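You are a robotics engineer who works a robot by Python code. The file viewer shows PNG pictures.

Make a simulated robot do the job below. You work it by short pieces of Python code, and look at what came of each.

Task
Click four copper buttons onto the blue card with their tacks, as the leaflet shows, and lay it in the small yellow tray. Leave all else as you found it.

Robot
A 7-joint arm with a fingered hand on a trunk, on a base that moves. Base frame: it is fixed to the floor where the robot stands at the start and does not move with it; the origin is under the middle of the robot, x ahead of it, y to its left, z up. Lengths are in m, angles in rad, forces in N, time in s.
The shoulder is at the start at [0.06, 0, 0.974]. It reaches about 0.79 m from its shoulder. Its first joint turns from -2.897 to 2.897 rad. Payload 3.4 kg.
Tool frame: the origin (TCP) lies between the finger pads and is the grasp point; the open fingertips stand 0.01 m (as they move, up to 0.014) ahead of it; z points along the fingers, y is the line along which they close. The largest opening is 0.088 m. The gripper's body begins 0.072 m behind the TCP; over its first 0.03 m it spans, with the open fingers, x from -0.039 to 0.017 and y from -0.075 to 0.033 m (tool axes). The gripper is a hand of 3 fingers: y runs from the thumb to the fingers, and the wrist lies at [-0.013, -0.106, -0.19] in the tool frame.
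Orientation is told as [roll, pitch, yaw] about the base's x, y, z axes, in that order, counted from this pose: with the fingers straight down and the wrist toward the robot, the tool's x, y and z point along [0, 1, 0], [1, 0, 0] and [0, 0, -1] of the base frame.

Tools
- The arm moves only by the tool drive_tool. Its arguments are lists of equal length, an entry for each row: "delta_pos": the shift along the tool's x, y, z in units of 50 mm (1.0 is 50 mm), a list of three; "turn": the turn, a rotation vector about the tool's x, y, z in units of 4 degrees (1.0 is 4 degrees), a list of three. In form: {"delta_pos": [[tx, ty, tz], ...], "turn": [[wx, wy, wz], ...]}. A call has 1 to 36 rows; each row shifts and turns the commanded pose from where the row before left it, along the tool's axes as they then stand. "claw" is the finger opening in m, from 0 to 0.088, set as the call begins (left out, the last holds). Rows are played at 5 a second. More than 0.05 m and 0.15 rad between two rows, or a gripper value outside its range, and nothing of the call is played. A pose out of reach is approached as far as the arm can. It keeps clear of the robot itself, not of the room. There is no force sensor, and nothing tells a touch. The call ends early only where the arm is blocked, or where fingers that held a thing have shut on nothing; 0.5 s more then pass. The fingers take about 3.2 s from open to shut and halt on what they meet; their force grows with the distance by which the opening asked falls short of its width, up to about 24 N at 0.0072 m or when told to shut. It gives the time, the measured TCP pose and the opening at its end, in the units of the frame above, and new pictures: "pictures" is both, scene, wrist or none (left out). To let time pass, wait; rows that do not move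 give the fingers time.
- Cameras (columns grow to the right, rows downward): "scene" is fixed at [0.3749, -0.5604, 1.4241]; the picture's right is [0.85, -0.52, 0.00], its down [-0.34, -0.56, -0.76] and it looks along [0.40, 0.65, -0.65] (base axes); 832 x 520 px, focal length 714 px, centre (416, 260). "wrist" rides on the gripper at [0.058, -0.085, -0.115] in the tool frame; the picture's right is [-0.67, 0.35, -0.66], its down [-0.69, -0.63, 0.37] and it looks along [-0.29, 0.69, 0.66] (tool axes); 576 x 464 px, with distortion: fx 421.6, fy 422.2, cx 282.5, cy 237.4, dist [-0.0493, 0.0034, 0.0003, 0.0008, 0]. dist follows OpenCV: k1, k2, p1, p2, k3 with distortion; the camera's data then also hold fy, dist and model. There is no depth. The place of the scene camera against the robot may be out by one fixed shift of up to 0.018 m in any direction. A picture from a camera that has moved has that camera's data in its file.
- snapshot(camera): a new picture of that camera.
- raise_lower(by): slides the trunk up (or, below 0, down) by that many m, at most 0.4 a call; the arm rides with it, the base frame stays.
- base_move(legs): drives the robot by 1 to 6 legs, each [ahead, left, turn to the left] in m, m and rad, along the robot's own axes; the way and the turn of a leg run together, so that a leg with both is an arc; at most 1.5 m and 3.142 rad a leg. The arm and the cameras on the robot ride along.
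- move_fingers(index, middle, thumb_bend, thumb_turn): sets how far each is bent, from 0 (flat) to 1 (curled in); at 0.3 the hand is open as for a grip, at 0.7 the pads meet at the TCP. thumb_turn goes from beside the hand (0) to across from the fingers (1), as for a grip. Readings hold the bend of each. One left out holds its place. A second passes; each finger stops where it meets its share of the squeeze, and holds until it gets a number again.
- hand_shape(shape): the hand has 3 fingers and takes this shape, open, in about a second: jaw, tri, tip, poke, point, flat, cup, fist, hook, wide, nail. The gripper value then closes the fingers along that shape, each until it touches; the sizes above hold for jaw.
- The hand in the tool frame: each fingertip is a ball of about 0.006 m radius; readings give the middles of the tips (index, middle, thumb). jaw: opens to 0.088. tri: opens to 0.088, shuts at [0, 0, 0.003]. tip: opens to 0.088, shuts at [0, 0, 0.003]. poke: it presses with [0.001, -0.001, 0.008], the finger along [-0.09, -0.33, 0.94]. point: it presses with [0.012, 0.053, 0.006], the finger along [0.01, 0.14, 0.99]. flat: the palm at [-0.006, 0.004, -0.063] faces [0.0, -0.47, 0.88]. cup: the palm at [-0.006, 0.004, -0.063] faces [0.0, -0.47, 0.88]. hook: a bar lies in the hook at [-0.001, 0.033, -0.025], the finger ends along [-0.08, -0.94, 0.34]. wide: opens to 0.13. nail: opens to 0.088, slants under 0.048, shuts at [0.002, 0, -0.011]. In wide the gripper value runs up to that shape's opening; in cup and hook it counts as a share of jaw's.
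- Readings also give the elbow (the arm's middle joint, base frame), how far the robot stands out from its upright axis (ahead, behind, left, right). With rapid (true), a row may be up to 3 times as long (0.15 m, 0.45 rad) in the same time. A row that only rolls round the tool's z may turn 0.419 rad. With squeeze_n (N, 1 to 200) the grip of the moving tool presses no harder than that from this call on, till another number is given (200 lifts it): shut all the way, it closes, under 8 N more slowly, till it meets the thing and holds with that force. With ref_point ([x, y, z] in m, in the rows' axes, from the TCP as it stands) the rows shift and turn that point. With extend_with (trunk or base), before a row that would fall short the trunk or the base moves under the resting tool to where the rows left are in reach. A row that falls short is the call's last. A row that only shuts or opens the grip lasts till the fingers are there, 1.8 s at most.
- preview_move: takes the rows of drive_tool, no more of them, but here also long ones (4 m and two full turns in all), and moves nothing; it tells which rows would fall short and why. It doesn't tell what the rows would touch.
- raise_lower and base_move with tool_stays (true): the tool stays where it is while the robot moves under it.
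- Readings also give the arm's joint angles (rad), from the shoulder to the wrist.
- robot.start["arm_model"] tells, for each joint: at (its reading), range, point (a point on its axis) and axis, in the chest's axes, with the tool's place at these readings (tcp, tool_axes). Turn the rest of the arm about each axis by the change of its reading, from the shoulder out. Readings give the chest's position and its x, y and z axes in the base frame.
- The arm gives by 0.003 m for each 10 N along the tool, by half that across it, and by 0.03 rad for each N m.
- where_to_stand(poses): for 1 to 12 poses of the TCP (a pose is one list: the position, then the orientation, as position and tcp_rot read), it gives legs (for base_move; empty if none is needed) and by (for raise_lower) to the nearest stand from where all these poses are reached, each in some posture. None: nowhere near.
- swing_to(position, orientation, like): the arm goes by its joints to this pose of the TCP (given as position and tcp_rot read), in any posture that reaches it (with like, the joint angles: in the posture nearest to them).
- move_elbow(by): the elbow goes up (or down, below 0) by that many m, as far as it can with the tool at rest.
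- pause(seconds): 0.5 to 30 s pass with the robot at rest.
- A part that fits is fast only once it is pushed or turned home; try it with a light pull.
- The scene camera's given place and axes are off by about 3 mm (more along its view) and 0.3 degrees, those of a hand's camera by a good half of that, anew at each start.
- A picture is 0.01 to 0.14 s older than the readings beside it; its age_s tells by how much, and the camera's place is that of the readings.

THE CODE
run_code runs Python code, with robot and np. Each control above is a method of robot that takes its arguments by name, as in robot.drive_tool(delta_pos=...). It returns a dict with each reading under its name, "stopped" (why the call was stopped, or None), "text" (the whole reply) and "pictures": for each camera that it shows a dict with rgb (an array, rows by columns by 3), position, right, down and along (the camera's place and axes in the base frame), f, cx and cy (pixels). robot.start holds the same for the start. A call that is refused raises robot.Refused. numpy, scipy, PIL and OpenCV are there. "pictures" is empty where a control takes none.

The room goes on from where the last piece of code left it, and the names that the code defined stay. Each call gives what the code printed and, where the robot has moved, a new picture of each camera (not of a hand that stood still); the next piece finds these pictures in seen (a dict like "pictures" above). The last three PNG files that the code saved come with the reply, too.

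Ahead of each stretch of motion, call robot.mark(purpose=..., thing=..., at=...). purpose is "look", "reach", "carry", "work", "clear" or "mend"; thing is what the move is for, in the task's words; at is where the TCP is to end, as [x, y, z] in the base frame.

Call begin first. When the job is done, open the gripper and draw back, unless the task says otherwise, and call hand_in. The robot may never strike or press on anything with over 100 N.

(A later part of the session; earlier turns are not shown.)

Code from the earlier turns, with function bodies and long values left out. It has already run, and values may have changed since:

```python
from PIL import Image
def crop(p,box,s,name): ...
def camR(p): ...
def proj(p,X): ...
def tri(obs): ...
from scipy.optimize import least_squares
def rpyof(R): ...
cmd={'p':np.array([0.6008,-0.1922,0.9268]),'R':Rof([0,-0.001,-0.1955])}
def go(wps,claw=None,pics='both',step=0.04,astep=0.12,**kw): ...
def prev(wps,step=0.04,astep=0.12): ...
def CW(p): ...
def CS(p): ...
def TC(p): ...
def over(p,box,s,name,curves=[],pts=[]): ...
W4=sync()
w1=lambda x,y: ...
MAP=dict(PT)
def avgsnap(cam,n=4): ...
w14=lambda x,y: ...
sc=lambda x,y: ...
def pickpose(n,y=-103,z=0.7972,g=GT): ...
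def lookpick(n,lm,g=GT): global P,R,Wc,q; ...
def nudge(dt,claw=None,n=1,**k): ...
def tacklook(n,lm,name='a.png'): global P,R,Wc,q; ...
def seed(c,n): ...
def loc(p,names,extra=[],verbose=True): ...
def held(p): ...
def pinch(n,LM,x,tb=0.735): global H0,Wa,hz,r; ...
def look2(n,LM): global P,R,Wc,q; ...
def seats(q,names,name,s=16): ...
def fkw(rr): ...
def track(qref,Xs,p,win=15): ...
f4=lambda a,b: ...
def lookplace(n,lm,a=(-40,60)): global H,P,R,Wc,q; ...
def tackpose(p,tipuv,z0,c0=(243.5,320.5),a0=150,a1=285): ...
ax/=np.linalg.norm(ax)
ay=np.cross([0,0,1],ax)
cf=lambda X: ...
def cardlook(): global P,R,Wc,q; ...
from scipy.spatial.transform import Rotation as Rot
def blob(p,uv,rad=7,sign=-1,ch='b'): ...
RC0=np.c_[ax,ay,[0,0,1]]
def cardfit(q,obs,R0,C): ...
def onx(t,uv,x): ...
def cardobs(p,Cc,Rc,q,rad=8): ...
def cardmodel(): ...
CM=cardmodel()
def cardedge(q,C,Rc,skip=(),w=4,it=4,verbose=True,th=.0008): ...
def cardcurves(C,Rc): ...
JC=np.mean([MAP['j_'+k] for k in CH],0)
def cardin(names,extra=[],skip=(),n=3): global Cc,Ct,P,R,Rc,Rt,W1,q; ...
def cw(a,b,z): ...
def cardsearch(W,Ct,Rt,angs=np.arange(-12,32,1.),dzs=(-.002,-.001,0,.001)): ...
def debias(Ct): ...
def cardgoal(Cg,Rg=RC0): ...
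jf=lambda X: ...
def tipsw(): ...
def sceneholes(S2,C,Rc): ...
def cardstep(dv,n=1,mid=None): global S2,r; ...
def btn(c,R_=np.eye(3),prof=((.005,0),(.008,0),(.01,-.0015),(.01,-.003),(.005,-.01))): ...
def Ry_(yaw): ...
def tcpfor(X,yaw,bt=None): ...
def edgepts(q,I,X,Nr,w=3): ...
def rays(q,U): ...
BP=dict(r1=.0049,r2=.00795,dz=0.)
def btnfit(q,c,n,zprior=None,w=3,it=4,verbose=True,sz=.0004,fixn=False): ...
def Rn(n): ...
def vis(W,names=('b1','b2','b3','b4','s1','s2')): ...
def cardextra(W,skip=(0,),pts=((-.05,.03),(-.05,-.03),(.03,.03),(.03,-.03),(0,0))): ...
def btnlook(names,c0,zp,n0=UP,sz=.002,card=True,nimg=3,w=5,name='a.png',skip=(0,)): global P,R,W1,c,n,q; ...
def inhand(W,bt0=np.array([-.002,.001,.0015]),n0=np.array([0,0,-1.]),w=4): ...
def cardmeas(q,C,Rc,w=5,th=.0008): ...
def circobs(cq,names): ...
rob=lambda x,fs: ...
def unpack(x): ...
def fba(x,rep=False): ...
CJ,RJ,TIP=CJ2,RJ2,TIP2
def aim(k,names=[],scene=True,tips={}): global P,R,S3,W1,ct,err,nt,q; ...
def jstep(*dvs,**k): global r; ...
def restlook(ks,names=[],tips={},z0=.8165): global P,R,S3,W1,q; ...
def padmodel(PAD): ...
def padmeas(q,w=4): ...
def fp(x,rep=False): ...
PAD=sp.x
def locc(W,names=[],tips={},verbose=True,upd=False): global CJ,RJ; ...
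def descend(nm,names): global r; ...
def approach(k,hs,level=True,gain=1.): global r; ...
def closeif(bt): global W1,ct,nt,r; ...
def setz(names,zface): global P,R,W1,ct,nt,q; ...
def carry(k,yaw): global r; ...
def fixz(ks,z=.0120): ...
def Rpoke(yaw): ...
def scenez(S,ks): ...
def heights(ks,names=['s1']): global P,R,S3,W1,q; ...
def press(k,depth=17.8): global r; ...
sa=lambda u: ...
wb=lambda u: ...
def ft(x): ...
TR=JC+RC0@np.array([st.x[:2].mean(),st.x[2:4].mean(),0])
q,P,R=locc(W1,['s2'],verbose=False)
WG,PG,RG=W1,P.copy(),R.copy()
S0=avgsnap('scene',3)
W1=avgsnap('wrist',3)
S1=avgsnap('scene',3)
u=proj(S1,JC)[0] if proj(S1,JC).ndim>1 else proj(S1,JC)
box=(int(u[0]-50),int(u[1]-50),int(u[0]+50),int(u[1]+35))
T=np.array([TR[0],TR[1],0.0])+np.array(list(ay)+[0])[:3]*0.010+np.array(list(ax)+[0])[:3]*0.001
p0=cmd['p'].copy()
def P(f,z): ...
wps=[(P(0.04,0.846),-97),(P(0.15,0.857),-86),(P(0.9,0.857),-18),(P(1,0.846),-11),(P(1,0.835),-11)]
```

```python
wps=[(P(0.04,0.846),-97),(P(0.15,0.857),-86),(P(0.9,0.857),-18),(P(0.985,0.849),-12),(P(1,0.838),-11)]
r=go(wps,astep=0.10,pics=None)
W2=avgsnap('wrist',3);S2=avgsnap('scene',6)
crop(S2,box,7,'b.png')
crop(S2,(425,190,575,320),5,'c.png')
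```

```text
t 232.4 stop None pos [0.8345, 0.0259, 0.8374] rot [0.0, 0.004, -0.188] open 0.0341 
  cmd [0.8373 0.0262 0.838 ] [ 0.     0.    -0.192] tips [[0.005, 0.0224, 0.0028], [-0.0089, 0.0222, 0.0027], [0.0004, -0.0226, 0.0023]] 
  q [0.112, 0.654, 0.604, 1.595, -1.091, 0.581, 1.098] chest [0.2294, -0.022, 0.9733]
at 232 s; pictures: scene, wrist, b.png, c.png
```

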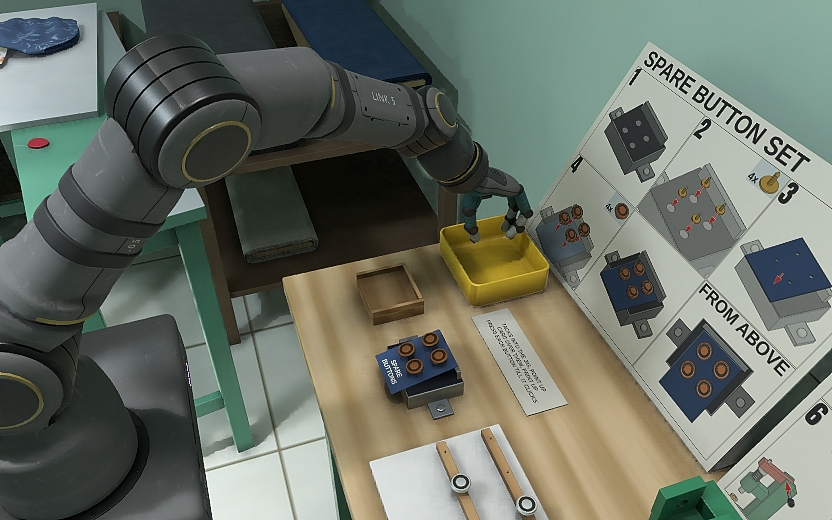

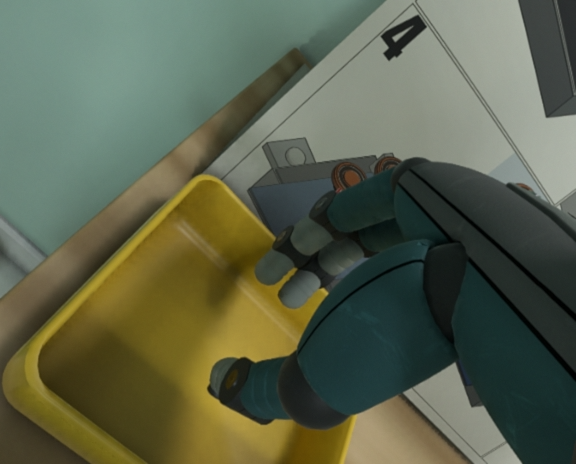

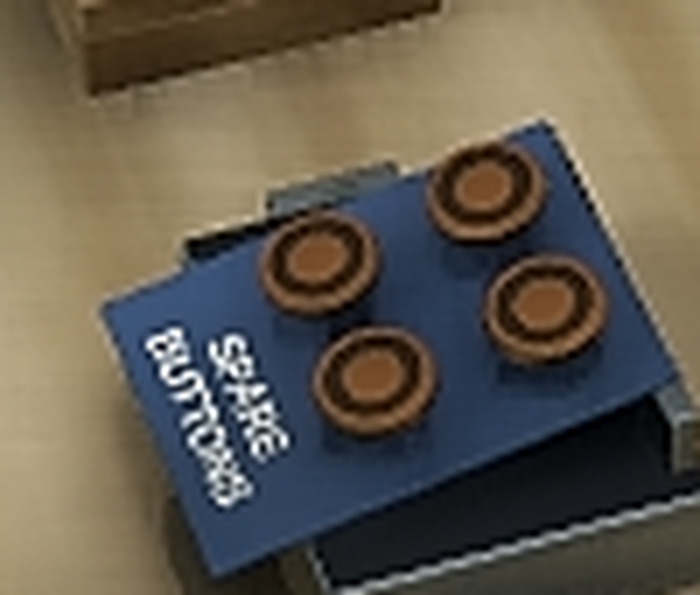

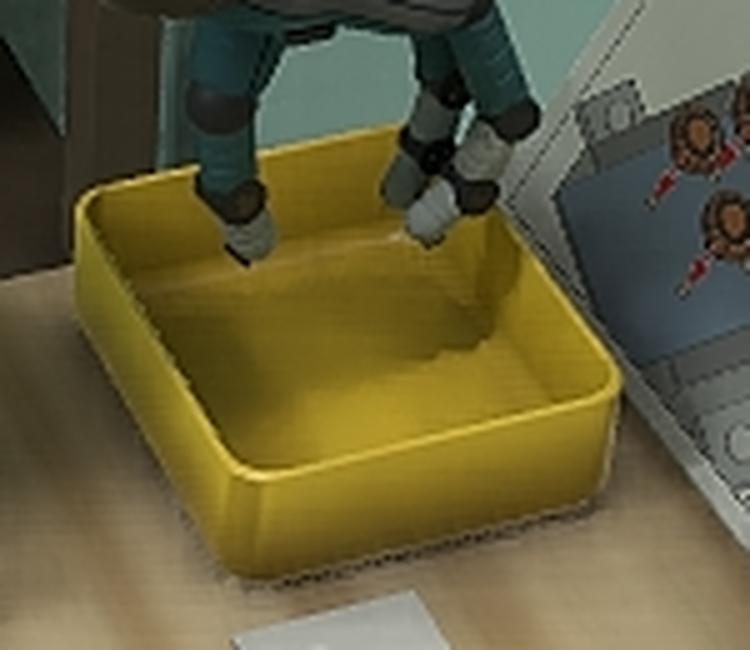

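```python
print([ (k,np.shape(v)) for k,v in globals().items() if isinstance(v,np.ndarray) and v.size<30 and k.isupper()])
```

```text
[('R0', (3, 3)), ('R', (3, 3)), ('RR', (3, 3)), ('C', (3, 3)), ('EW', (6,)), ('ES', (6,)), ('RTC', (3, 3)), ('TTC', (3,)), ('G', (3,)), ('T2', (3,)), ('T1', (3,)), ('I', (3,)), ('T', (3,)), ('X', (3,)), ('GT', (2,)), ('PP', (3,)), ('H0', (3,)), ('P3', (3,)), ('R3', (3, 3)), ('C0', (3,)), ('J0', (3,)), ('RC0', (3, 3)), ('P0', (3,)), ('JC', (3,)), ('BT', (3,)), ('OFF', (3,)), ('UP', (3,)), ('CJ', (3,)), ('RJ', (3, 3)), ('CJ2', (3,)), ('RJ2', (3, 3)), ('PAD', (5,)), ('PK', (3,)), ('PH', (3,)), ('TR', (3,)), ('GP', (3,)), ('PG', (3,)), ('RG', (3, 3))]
at 232 s; pictures: none, as the robot has not moved
```

```python
print(BP,PAD,CJ,jf(CJ),RJ)
print(CM[0].min(0),CM[0].max(0),np.bincount(CM[2]))
for k in range(5): 
    m=CM[2]==k;print(k,CM[0][m].min(0),CM[0][m].max(0))
print({k:(v if np.size(v)<8 else '..') for k,v in MAP.items()} if isinstance(MAP,dict) else MAP)
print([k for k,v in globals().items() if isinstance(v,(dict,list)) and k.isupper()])
```

```text
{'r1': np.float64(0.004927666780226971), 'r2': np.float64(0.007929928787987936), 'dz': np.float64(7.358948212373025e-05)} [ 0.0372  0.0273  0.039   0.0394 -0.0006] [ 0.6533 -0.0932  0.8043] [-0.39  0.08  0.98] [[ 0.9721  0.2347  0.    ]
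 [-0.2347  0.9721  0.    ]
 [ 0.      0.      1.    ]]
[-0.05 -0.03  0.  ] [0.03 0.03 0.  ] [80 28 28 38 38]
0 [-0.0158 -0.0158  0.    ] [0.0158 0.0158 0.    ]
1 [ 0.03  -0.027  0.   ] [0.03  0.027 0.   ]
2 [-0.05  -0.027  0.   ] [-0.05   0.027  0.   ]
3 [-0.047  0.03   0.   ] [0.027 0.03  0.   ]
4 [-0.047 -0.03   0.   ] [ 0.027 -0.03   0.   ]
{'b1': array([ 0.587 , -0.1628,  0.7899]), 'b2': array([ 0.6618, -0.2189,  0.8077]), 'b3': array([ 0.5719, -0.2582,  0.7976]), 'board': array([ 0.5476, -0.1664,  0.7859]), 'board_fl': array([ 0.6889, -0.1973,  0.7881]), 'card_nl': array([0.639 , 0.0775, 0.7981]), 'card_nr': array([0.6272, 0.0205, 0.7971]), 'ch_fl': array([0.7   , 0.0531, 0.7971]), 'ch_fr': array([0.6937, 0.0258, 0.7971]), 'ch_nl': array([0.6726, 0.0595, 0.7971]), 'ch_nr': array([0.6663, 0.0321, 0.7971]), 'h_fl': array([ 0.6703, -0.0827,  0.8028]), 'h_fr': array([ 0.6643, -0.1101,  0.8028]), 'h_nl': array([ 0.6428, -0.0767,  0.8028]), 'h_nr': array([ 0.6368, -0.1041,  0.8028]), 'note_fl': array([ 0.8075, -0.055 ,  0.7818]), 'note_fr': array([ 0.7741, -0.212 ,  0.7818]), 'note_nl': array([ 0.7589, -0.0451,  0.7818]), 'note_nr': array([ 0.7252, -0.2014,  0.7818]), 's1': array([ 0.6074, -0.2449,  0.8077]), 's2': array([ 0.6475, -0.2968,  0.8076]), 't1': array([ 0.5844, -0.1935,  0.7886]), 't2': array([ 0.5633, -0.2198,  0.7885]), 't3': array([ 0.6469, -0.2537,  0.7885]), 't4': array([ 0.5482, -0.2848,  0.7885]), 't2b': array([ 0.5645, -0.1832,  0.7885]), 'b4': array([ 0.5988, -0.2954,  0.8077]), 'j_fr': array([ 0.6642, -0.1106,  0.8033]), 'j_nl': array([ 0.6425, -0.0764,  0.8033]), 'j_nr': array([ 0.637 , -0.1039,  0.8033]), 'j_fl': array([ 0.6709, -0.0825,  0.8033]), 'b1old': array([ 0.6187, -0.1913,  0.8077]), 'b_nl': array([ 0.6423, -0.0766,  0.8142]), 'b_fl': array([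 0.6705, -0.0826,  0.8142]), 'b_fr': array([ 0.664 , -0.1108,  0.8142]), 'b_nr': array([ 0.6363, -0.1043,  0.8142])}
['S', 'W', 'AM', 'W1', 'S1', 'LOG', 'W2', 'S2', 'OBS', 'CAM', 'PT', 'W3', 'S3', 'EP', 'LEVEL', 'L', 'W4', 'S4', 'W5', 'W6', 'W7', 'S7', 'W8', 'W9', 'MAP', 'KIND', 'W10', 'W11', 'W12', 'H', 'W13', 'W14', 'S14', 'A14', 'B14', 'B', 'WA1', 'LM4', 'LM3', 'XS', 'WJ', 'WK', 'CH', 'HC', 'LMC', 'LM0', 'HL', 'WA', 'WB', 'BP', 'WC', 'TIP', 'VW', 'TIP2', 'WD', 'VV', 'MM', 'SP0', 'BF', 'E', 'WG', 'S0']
at 232 s; pictures: none, as the robot has not moved
```

```python
S2=avgsnap('scene',8);q=CS(S2)
un=lambda x,y:np.array([box[0]+x/7-.5,box[1]+y/7-.5])
BL={'nl':[-.014,.014],'fl':[.014,.014],'fr':[.014,-.014],'nr':[-.014,-.014]}
Ub={'nl':un(317,258),'fl':un(485,186),'fr':un(545,305),'nr':un(374,376)}
Xc=np.array([[.03,.03,0],[.03,-.03,0],[-.05,-.03,0],[-.05,.03,0]]);Uc=np.array([un(547,120),un(680,380),un(217,575),un(100,305)])
Xb=np.array([BL[k]+[.0099] for k in BL]);Ubb=np.array([Ub[k] for k in BL])
def pose(e):return JC+RC0@e[:3],RC0@Rot.from_rotvec(e[3:]).as_matrix()
def f(e):
    C_,R_=pose(e);return np.r_[(proj(q,C_+Xc@R_.T)-Uc).ravel()*.5,(proj(q,C_+Xb@R_.T)-Ubb).ravel()]
s=least_squares(f,np.r_[0,0,.006,0,-.15,0],x_scale=[1e-3]*3+[.02]*3);print((s.x[:3]*1e3).round(2),np.degrees(s.x[3:]).round(1),s.fun.round(2))
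Cn,Rn=pose(s.x)
Cn2,Rn2=cardedge(q,Cn,Rn,skip=(0,),w=2)
print(jf(Cn2),np.degrees(Rot.from_matrix(RC0.T@Rn2).as_rotvec()).round(1))
for k in BL:
    c,n=btnfit(q,Cn+Rn@np.r_[BL[k],.0099],Rn[:,2],zprior=(Cn+Rn@np.r_[BL[k],.0099])[2],w=1.5,fixn=True);print(k,jf(c),proj(q,c)-Ub[k]);Ub[k]=proj(q,c)
over(q,box,8,'b.png',curves=[Cn+CM[0][CM[2]>0]@Rn.T,JC+padmodel(PAD)[0]@RC0.T],pts=[Cn+Rn@x for x in Xb])
```

```text
[ 2.91 -5.   15.9 ] [ -1.7 -12.1   0.3] [ 0.14  0.18  0.29 -0.18 -0.52  0.26 -0.08  0.36  0.51 -0.63 -0.54  0.07 -0.4   0.24  0.51  0.  ]
  cardfit n [ 0 28 28 16 38] mad 0.06 bias -0.82 med [np.float64(0.03), np.float64(0.02), np.float64(0.03), np.float64(0.01)]
[  0.22 -12.21  25.34] [  0.8 -12.1   0.8]
  btn n 90 60 mad 0.08 b 0.08
nl [-13.55   8.75  21.81] [0.0807 0.0093]
  btn n 90 64 mad 0.085 b -0.03
fl [14.83  9.24 28.03] [-0.1933  0.1435]
  btn n 90 73 mad 0.091 b 0.12
fr [ 15.12 -17.92  28.61] [-0.14   -0.1222]
  btn n 90 71 mad 0.082 b 0.11
nr [-13.29 -18.35  22.78] [-0.0377 -0.0541]
at 232 s; pictures: b.png
```

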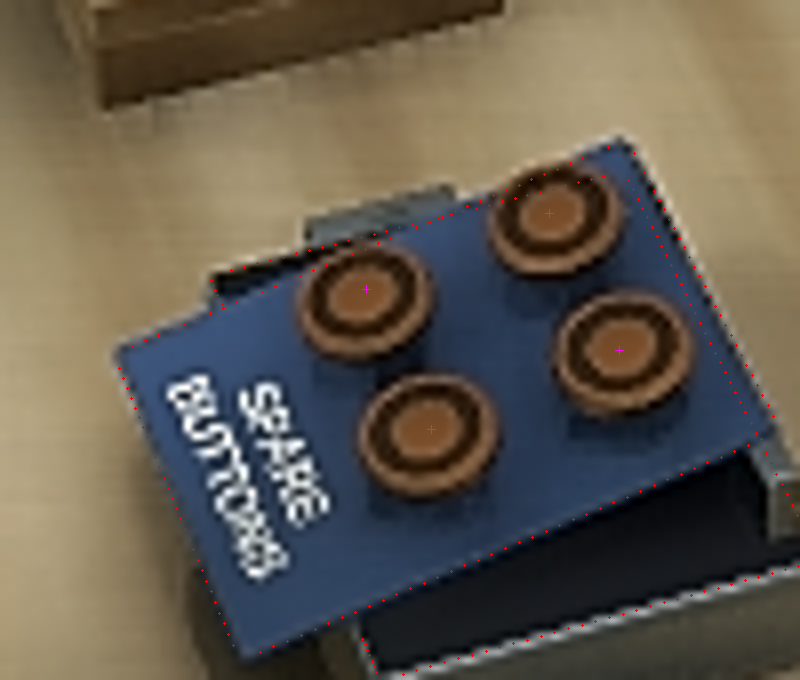

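```python
h=.0143
BL={'nl':[-h,h],'fl':[h,h],'fr':[h,-h],'nr':[-h,-h]}
Xb=np.array([BL[k]+[.0099] for k in BL]);Ubb=np.array([Ub[k] for k in BL])
def f(e):
    C_,R_=pose(e);return np.r_[(proj(q,C_+Xc@R_.T)-Uc).ravel()/.5,(proj(q,C_+Xb@R_.T)-Ubb).ravel()/.2,(e[2]-.0072)/.001]
s=least_squares(f,np.r_[0,0,.006,0,-.15,0],x_scale=[1e-3]*3+[.02]*3);print((s.x[:3]*1e3).round(2),np.degrees(s.x[3:]).round(1),s.fun.round(2))
Cn,Rn=pose(s.x)
def gripof(Cn,Rn,zf=0.0):
    dg=Rn@np.array([1,-1,0])/2**.5;z=-Rn[:,2];x=np.cross(dg,z)
    Rg=np.c_[x,dg,z]@Rot.from_rotvec([0,0,-0.044]).as_matrix()
    F=Cn+Rn[:,2]*.0099
    return F-Rg@np.array([-.0011,.0008,zf]),Rg
Pg,Rg=gripof(Cn,Rn);print(Pg,np.degrees(rpyof(Rg)),Rg.T@Rn@np.array([1,-1,0])/2**.5)
pre=Pg-Rg[:,2]*0.022
p0=cmd['p'].copy()
from scipy.spatial.transform import Slerp
sl=Slerp([0,1],Rot.from_matrix([cmd['R'],Rg]))
def mid(f,z):
    a=p0+(pre-p0)*f;a[2]=z;return (a,sl(f).as_matrix())
wps=[mid(.1,.853),mid(.85,.857),(pre,Rg)]
prev(wps)
T=np.r_[TR[:2],0]+ax*0.009
prev(wps+[(Pg,Rg),(pre,Rg),(np.r_[T[:2],.857],-54),(np.r_[T[:2],.795],-54)])
```

```text
[5.3  1.85 7.72] [ -2.3 -12.2   0.3] [ 0.08  1.78 -0.02 -1.33 -1.34 -0.19  0.97  1.95  1.27 -2.69 -1.84 -0.32 -1.25  1.62  1.94  0.59  0.52]
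[ 0.6577 -0.0906  0.8207] [  6.6131 -10.5048 -54.9708] [-0.044  0.999  0.   ]
7 every row is in reach
fingertips at the last pose, as now bent (base frame): [[0.67, -0.106, 0.844], [0.658, -0.114, 0.843], [0.639, -0.071, 0.837]]
17 every row is in reach
fingertips at the last pose, as now bent (base frame): [[0.859, -0.001, 0.792], [0.848, -0.01, 0.792], [0.828, 0.033, 0.793]]
at 232 s; pictures: scene, wrist
```

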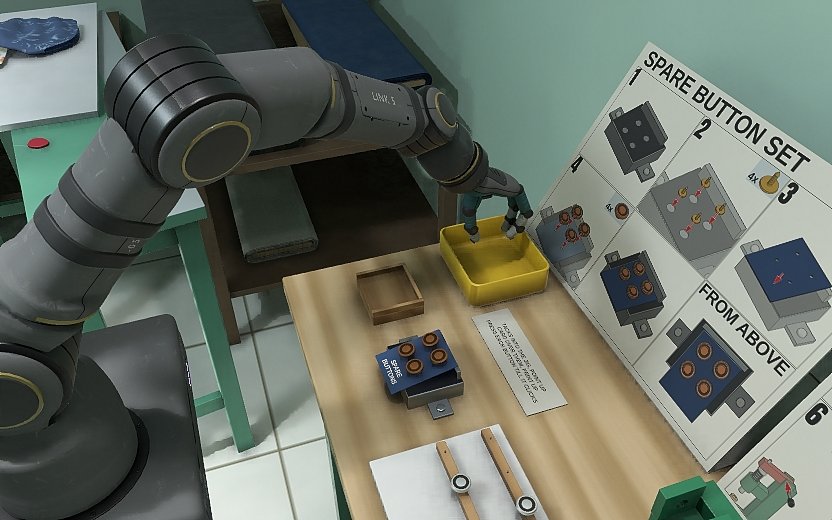

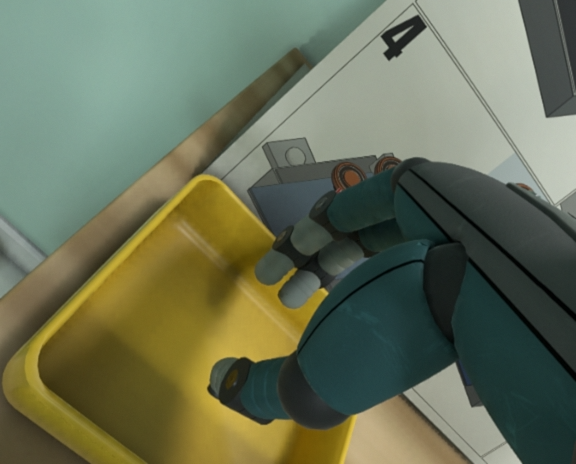

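```python
robot.mark(purpose='mend',thing='blue card',at=Pg.tolist())
r=go(wps,claw=0.068,pics=None)
W3=avgsnap('wrist',3);qw=CW(W3)
over(qw,(0,0,576,464),2,'a.png',curves=[Cn+CM[0][CM[2]>0]@Rn.T,JC+padmodel(PAD)[0]@RC0.T],pts=[Cn+Rn@x for x in Xb])
```

```text
t 234.8 stop None pos [0.651, -0.0877, 0.8446] rot [0.113, -0.186, -0.957] open 0.067 
  cmd [ 0.6533 -0.0888  0.8422] [ 0.1154 -0.1833 -0.9594] tips [[0.0064, 0.039, 0.003], [-0.0097, 0.0388, 0.003], [0.0001, -0.0413, 0.0012]] 
  q [0.04, 0.03, 0.386, 2.452, -1.435, 0.686, 2.332] chest [0.2289, -0.022, 0.9733]
at 235 s; pictures: scene, wrist, a.png
```

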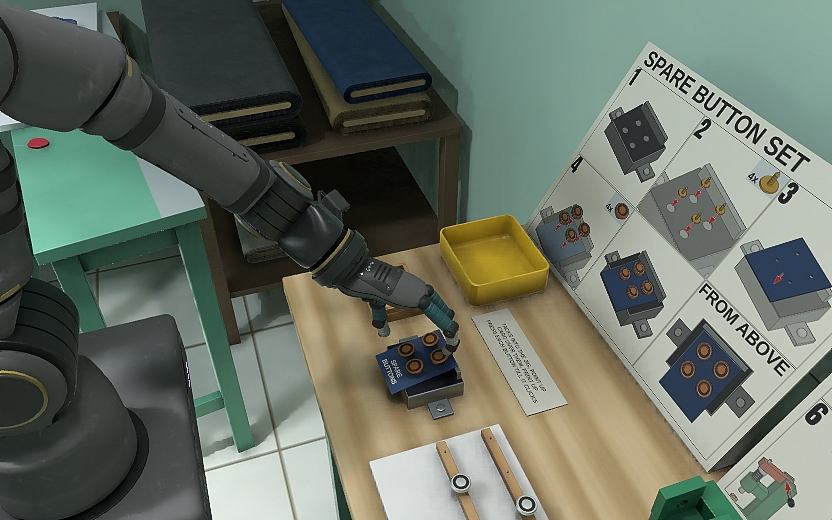

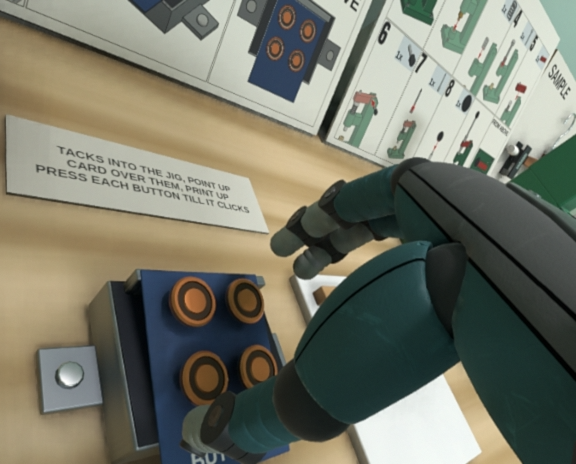

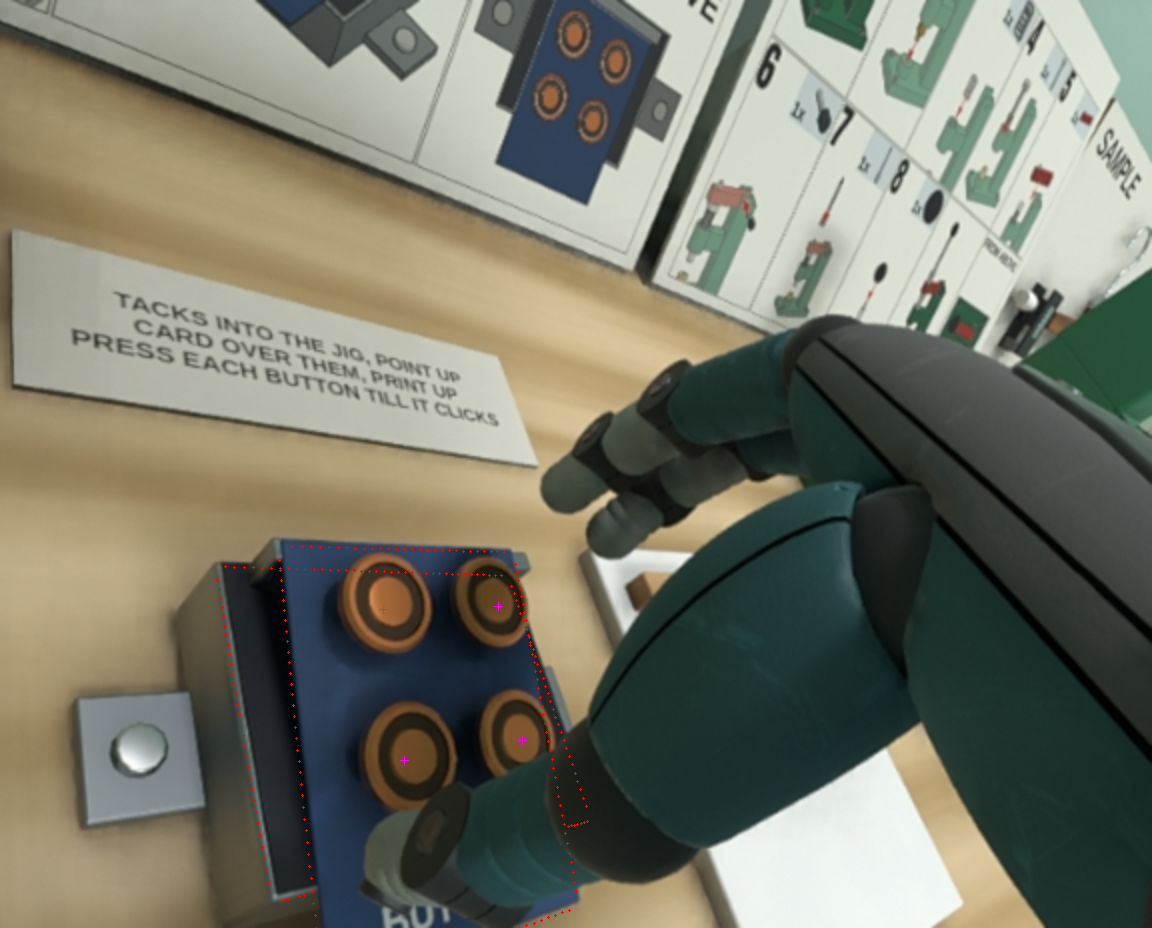

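```python
t=TC(W3);Rw=camR(qw)@camR(t).T;Pw=qw['position']-Rw@t['position']
print('P',Pw,(Pw-cmd['p'])*1e3)
BT_={}
for k,x in zip(BL,Xb):
    try:
        c,n=btnfit(qw,Cn+Rn@x,Rn[:,2],w=3)
        X=tri([(qw,proj(qw,c)),(q,Ub[k])]) if False else None
        BT_[k]=Rw.T@(c-Pw);print(k,'jig',jf(c),'tool',(BT_[k]*1e3).round(2),'n tool',(Rw.T@n).round(3),'n jig',(RC0.T@n).round(3),'scene res',proj(q,c)-Ub[k])
    except Exception as e:print(k,e)
C3,R3_=cardedge(qw,Cn,Rn,skip=(0,2),w=4);print(jf(C3),np.degrees(Rot.from_matrix(RC0.T@R3_).as_rotvec()).round(1),'tool',(Rw.T@(C3-Pw)*1e3).round(2),(Rw.T@R3_[:,2]).round(3))
crop(W3,(80,250,310,464),4,'a.png')
```

```text
P [ 0.6531 -0.0885  0.8448] [-0.1977  0.2177  2.6766]
  btn n 90 78 mad 0.027 b 0.02
nl jig [-10.52  14.61  14.85] tool [ -1.42 -18.04  23.78] n tool [-0.022  0.028 -0.999] n jig [-0.203  0.005  0.979] scene res [ 0.9646 -0.1222]
  btn n 90 90 mad 0.034 b -0.0
fl jig [18.26 15.54 21.16] tool [18.93  3.27 23.6 ] n tool [-0.032  0.038 -0.999] n jig [-0.203 -0.008  0.979] scene res [ 0.8788 -0.4029]
  btn n 90 85 mad 0.045 b 0.05
fr jig [ 18.39 -11.17  21.48] tool [-0.81 21.24 24.41] n tool [-0.021  0.037 -0.999] n jig [-0.196  0.     0.981] scene res [ 0.522  -0.7184]
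  btn n 66 58 mad 0.027 b 0.03
nr jig [-10.64 -10.86  16.24] tool [-20.3   -0.88  23.43] n tool [-0.035  0.044 -0.998] n jig [-0.2   -0.014  0.98 ] scene res [ 0.0873 -1.5541]
Traceback (most recent call last):
  File "code184", line 10, in <module>
    C3,R3_=cardedge(qw,Cn,Rn,skip=(0,2),w=4);print(jf(C3),np.degrees(Rot.from_matrix(RC0.T@R3_).as_rotvec()).round(1),'tool',(Rw.T@(C3-Pw)*1e3).round(2),(Rw.T@R3_[:,2]).round(3))
           ~~~~~~~~^^^^^^^^^^^^^^^^^^^^^^^^^
  File "code103", line 31, in cardedge
    s=least_squares(f,np.zeros(7),x_scale=[1e-3]*3+[.02]*3+[1],loss='cauchy',f_scale=.4 if i else 1.5)
  File "code103", line 30, in <lambda>
    f=lambda e:((proj(q,C+e[:3]+pp[keep]@(Rc@Rot.from_rotvec(e[3:6]).as_matrix()).T)-E)*N[keep]).sum(1)+e[6]
                                ~~^^^^^^
IndexError: arrays used as indices must be of integer (or boolean) type
at 235 s; pictures: none, as the robot has not moved
```

```python
Rg2=cmd['R']@Rot.from_rotvec([0,0,-0.05]).as_matrix()
p0=cmd['p'].copy();Rc_=cmd['R'].copy()
r=go([(p0+Rc_@np.array([-.0001,.0014,z]),Rg2) for z in (.010,.017,.021,.023)],pics=None)
def meas(guess,keys=('nl','fl','fr')):
    global W4
    W4=avgsnap('wrist',3);t=TC(W4);out={}
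    for k in keys:
        try:
            c,n=btnfit(t,guess[k].copy(),np.array([-.025,.035,-1.]),w=5,it=5);out[k]=c;print(k,(c*1e3).round(2),n.round(3))
        except Exception as e:print(k,'fail',e)
    over(t,(100,170,380,464),3,'a.png',pts=list(out.values()))
    return out
Rz_=Rot.from_rotvec([0,0,-0.05]).as_matrix()
g={k:Rz_.T@(v-np.array([-.0001,.0014,.0235])) for k,v in BT_.items()}
g1=meas(g);crop(avgsnap('scene',3),box,7,'b.png')
```

```text
t 235.9 stop None pos [0.6575, -0.0926, 0.8202] rot [0.104, -0.188, -0.906] open 0.067 
  cmd [ 0.6586 -0.0918  0.8199] [ 0.1061 -0.1889 -0.9089] tips [[0.0064, 0.039, 0.003], [-0.0097, 0.0388, 0.003], [0.0001, -0.0413, 0.0012]] 
  q [0.047, 0.12, 0.367, 2.459, -1.627, 0.668, 2.464] chest [0.2289, -0.022, 0.9733]
  btn n 81 64 mad 0.019 b 0.01
nl [  0.72 -20.01  -0.63] [-0.027  0.033 -0.999]
  btn n 90 90 mad 0.027 b -0.01
fl [19.69  2.73 -0.16] [-0.026  0.032 -0.999]
  btn n 90 76 mad 0.047 b 0.06
fr [-0.95 19.65  0.63] [-0.018  0.032 -0.999]
at 236 s; pictures: scene, wrist, a.png, b.png
```

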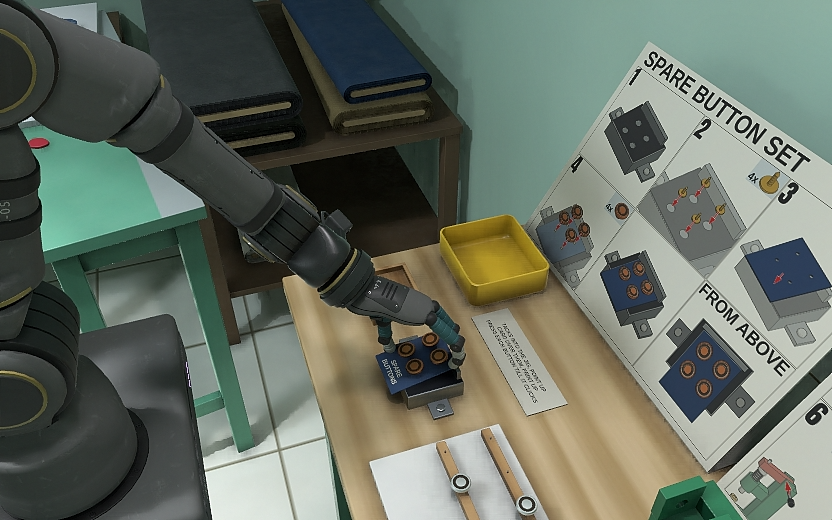

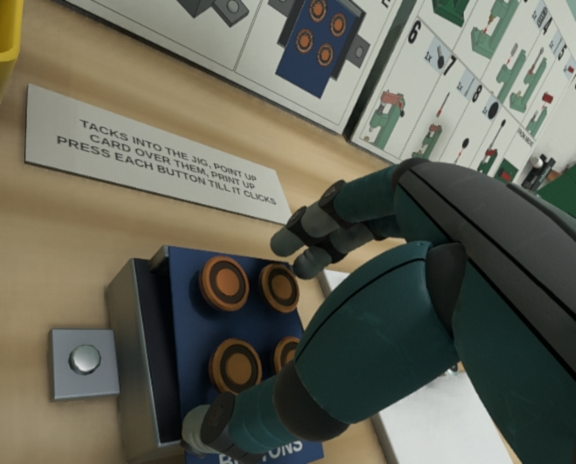

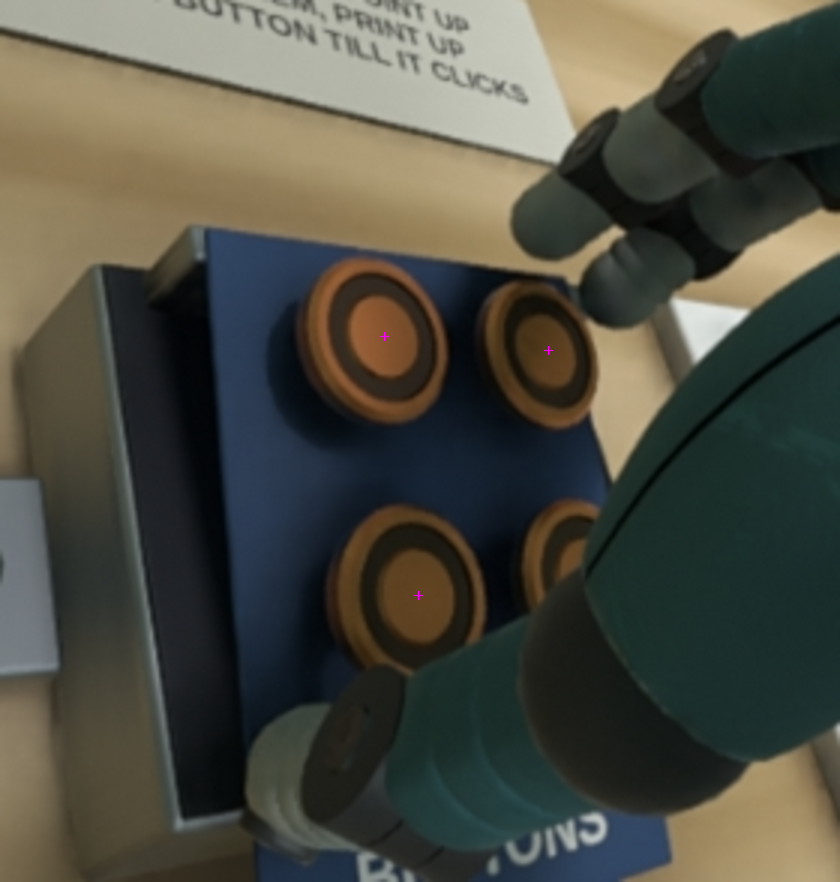

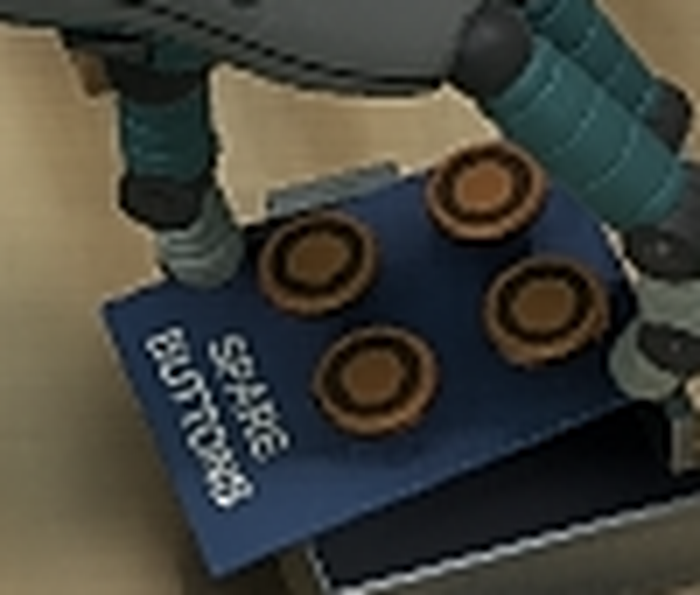

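```python
r=nudge([0.0007,0.0003,0.0005],claw=0.042,n=8,squeeze_n=4)
g2=meas(g1);crop(avgsnap('scene',3),box,7,'b.png');print(r['text'])
```

```text
t 242.5 stop None pos [0.6598, -0.0916, 0.8218] rot [0.104, -0.183, -0.906] open 0.0497 
  cmd [ 0.6594 -0.0917  0.8196] [ 0.1061 -0.1889 -0.9089] tips [[0.0052, 0.0284, 0.0043], [-0.0096, 0.0314, 0.0033], [-0.0015, -0.033, 0.002]] 
  q [0.049, 0.12, 0.365, 2.454, -1.62, 0.661, 2.456] chest [0.2287, -0.0219, 0.9733]
  btn n 68 56 mad 0.027 b 0.03
nl [ -0.65 -18.45   0.2 ] [-0.024  0.081 -0.996]
  btn n 90 90 mad 0.026 b -0.01
fl [17.43  2.41  0.06] [-0.025  0.028 -0.999]
fr fail OpenCV(4.12.0) /io/opencv/modules/calib3d/src/undistort.dispatch.cpp:347: error: (-215:Assertion failed) CV_IS_MAT(_src) && CV_IS_MAT(_dst) && (_src->rows == 1 || _src->cols == 1) && (_dst->rows == 1 || _dst->cols == 1) && _src->cols + _src->rows - 1 == _dst->rows + _dst->cols - 1 && (CV_MAT_TYPE(_src->type) == CV_32FC2 || CV_MAT_TYPE(_src->type) == CV_64FC2) && (CV_MAT_TYPE(_dst->type) == CV_32FC2 || CV_MAT_TYPE(_dst->type) == CV_64FC2) in function 'cvUndistortPointsInternal'

time_s: 242.5
position: [0.6598, -0.0916, 0.8218]
tcp_rot: [0.104, -0.183, -0.906]
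opening: 0.0497
shape: jaw
bend: [0.5, 0.47, 0.47, 1.0]
fingertips: [[0.0052, 0.0284, 0.0043], [-0.0096, 0.0314, 0.0033], [-0.0015, -0.033, 0.002]]
joint angles: [0.049, 0.12, 0.365, 2.454, -1.62, 0.661, 2.456]
elbow: [0.3542, -0.0374, 1.2273]
joints allow a turn about the tool's z of: [3.142, -0.524]
trunk travel left (down, up): [-0.447, 0.143]
robot x, y, heading: [0.2304, -0.0219, -0.197]
stands out: [0.471, 0.26, 0.254, 0.261]
chest position: [0.2287, -0.0219, 0.9733]
chest axes: [[0.981, -0.194, 0.0007], [0.194, 0.981, -0.0007], [-0.0006, 0.0008, 1.0]]
at 246 s; pictures: scene, wrist, a.png, b.png
```

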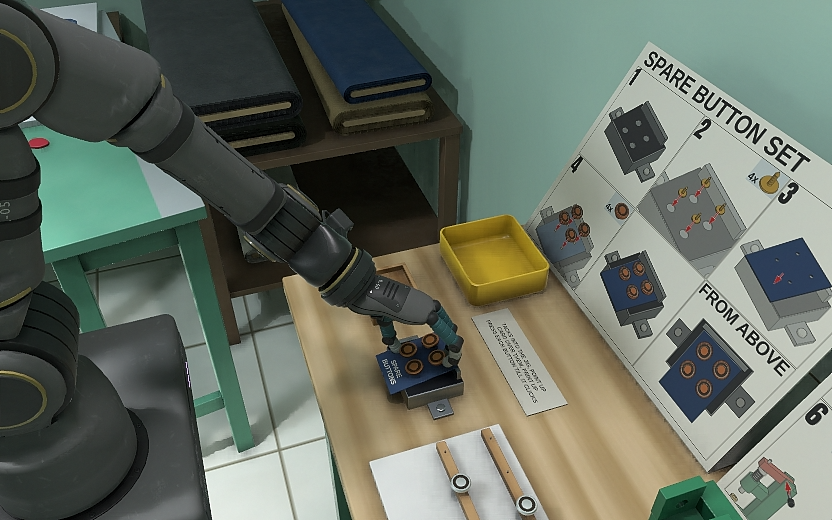

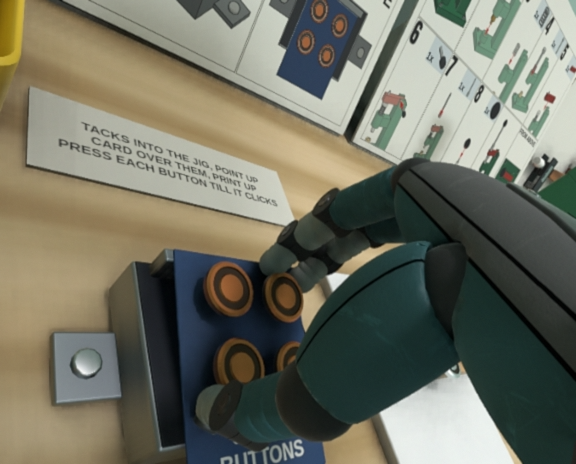

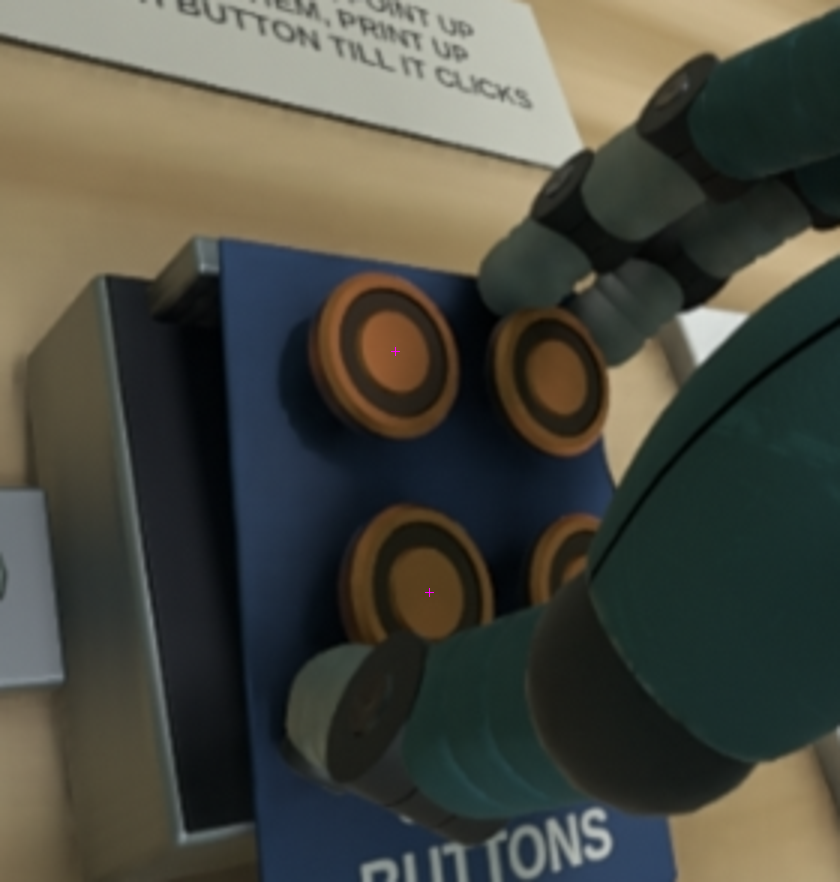

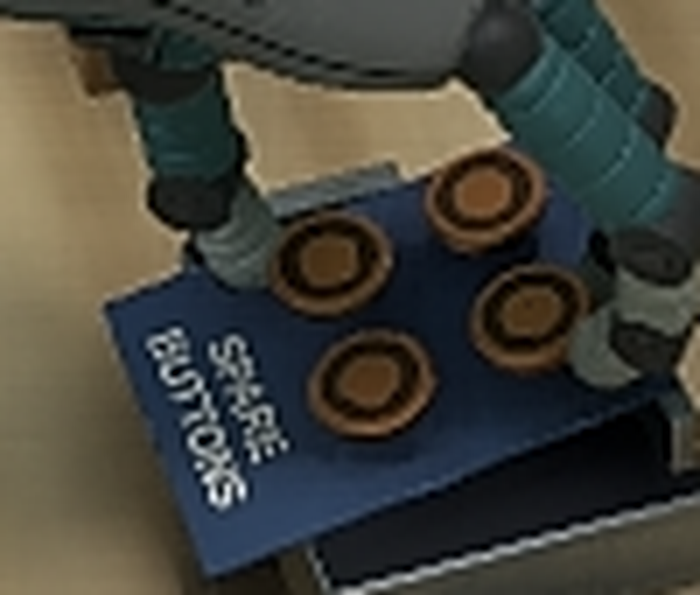

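```python
g2['fr']=np.array([-.0037,.017,.0006])
g2=meas(g2)
robot.mark(purpose='carry',thing='blue card',at=[0.843,0.015,0.797])
p0=cmd['p'].copy()
sl=Slerp([0,1],Rot.from_matrix([cmd['R'],Ry_(-52)]))
r=go([(p0+np.array([0,0,z]),sl(f).as_matrix()) for z,f in((.002,0),(.006,.1),(.011,.25),(.016,.4))],pics=None)
g3=meas(g2);crop(avgsnap('scene',3),box,7,'b.png')
```

```text
btn n 67 56 mad 0.029 b 0.02
nl [ -0.86 -18.14   0.52] [-0.028  0.079 -0.996]
  btn n 90 90 mad 0.026 b -0.01
fl [17.03  2.03 -0.13] [-0.033  0.029 -0.999]
  btn n 90 80 mad 0.036 b 0.04
fr [-4.3  17.46  0.55] [-0.026 -0.03  -0.999]
t 251.0 stop None pos [0.6586, -0.0921, 0.8362] rot [0.065, -0.112, -0.901] open 0.0488 
  cmd [ 0.6594 -0.0917  0.8356] [ 0.0646 -0.1129 -0.906 ] tips [[0.0052, 0.0284, 0.0043], [-0.0093, 0.0319, 0.003], [-0.0011, -0.0312, 0.0011]] 
  q [0.073, 0.065, 0.361, 2.398, -1.354, 0.613, 2.149] chest [0.229, -0.022, 0.9733]
  btn n 64 56 mad 0.025 b 0.02
nl [ -0.88 -17.29   1.05] [-0.031  0.081 -0.996]
  btn n 90 90 mad 0.021 b 0.02
fl [16.72  2.18 -0.15] [-0.035  0.027 -0.999]
  btn n 90 72 mad 0.045 b 0.05
fr [-4.33 17.2   0.27] [-0.026 -0.035 -0.999]
at 254 s; pictures: scene, wrist, a.png, b.png
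```

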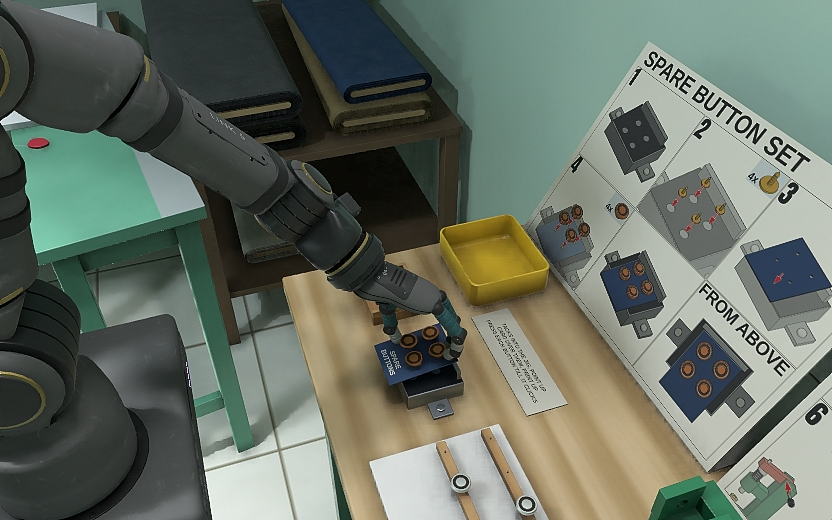

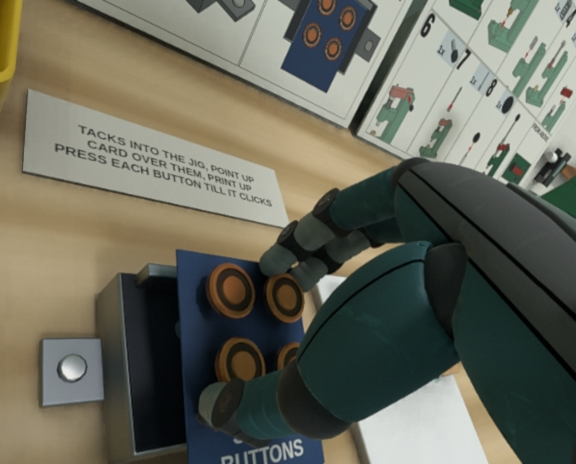

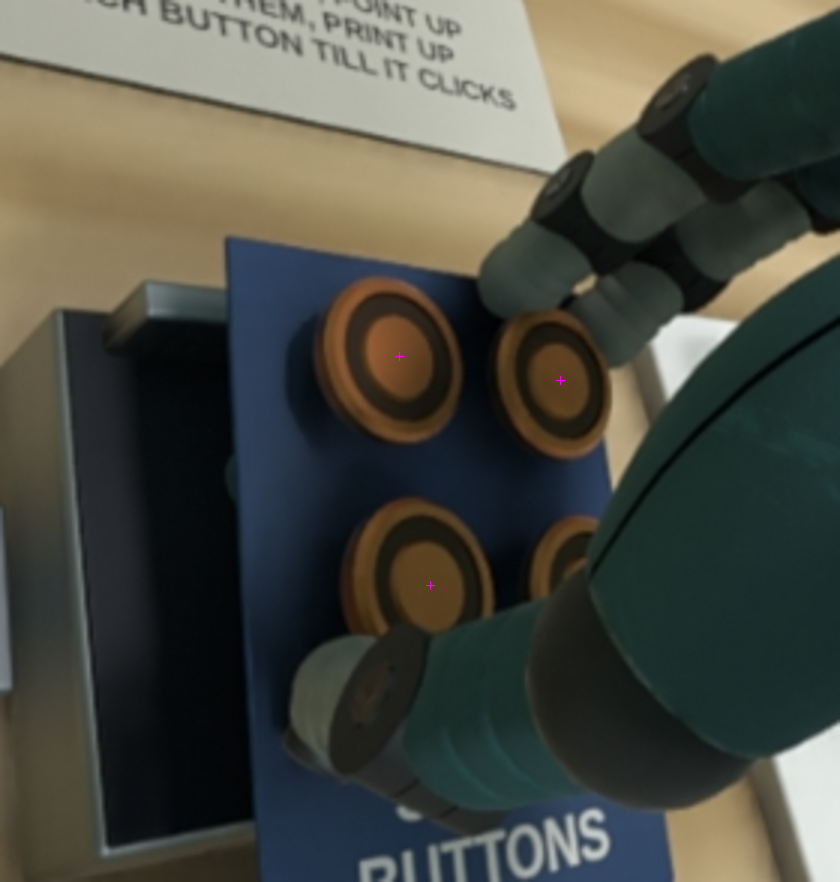

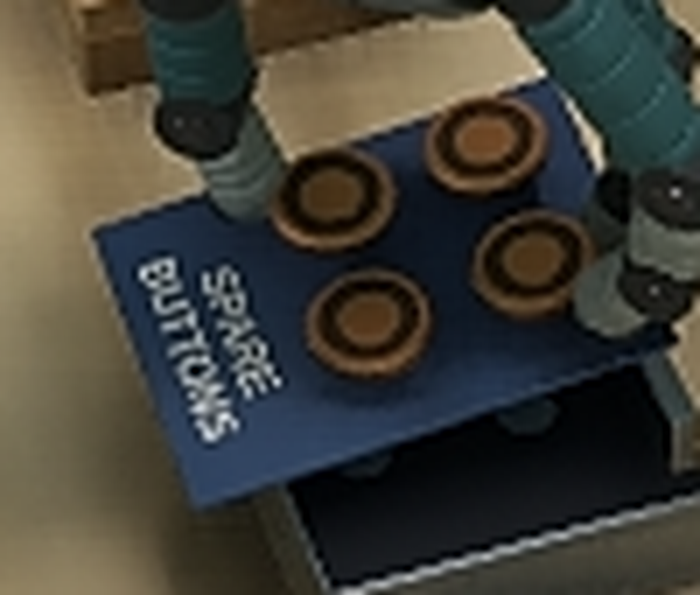

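```python
def rect(c,a,b,z):
    s_=np.linspace(-1,1,30)[:,None];c=np.r_[c[:2],z]
    return np.vstack([c+ax*a*s_+ay*b,c+ax*a*s_-ay*b,c+ax*a+ay*b*s_,c-ax*a+ay*b*s_])
over(CW(W2),(0,120,400,464),2.5,'a.png',curves=[rect(TR,.0545,.061,.8203),rect(TR,.050,.056,.784)])
over(CS(S2),(425,190,575,320),6,'b.png',curves=[rect(TR,.0545,.061,.8203),rect(TR,.050,.056,.784)])
print(CM[0][CM[2]==0][:20].mean(0),np.ptp(CM[0][CM[2]==0][:20],axis=0))
```

```text
[-0.014  0.014  0.   ] [0.0036 0.0036 0.    ]
at 254 s; pictures: a.png, b.png
```

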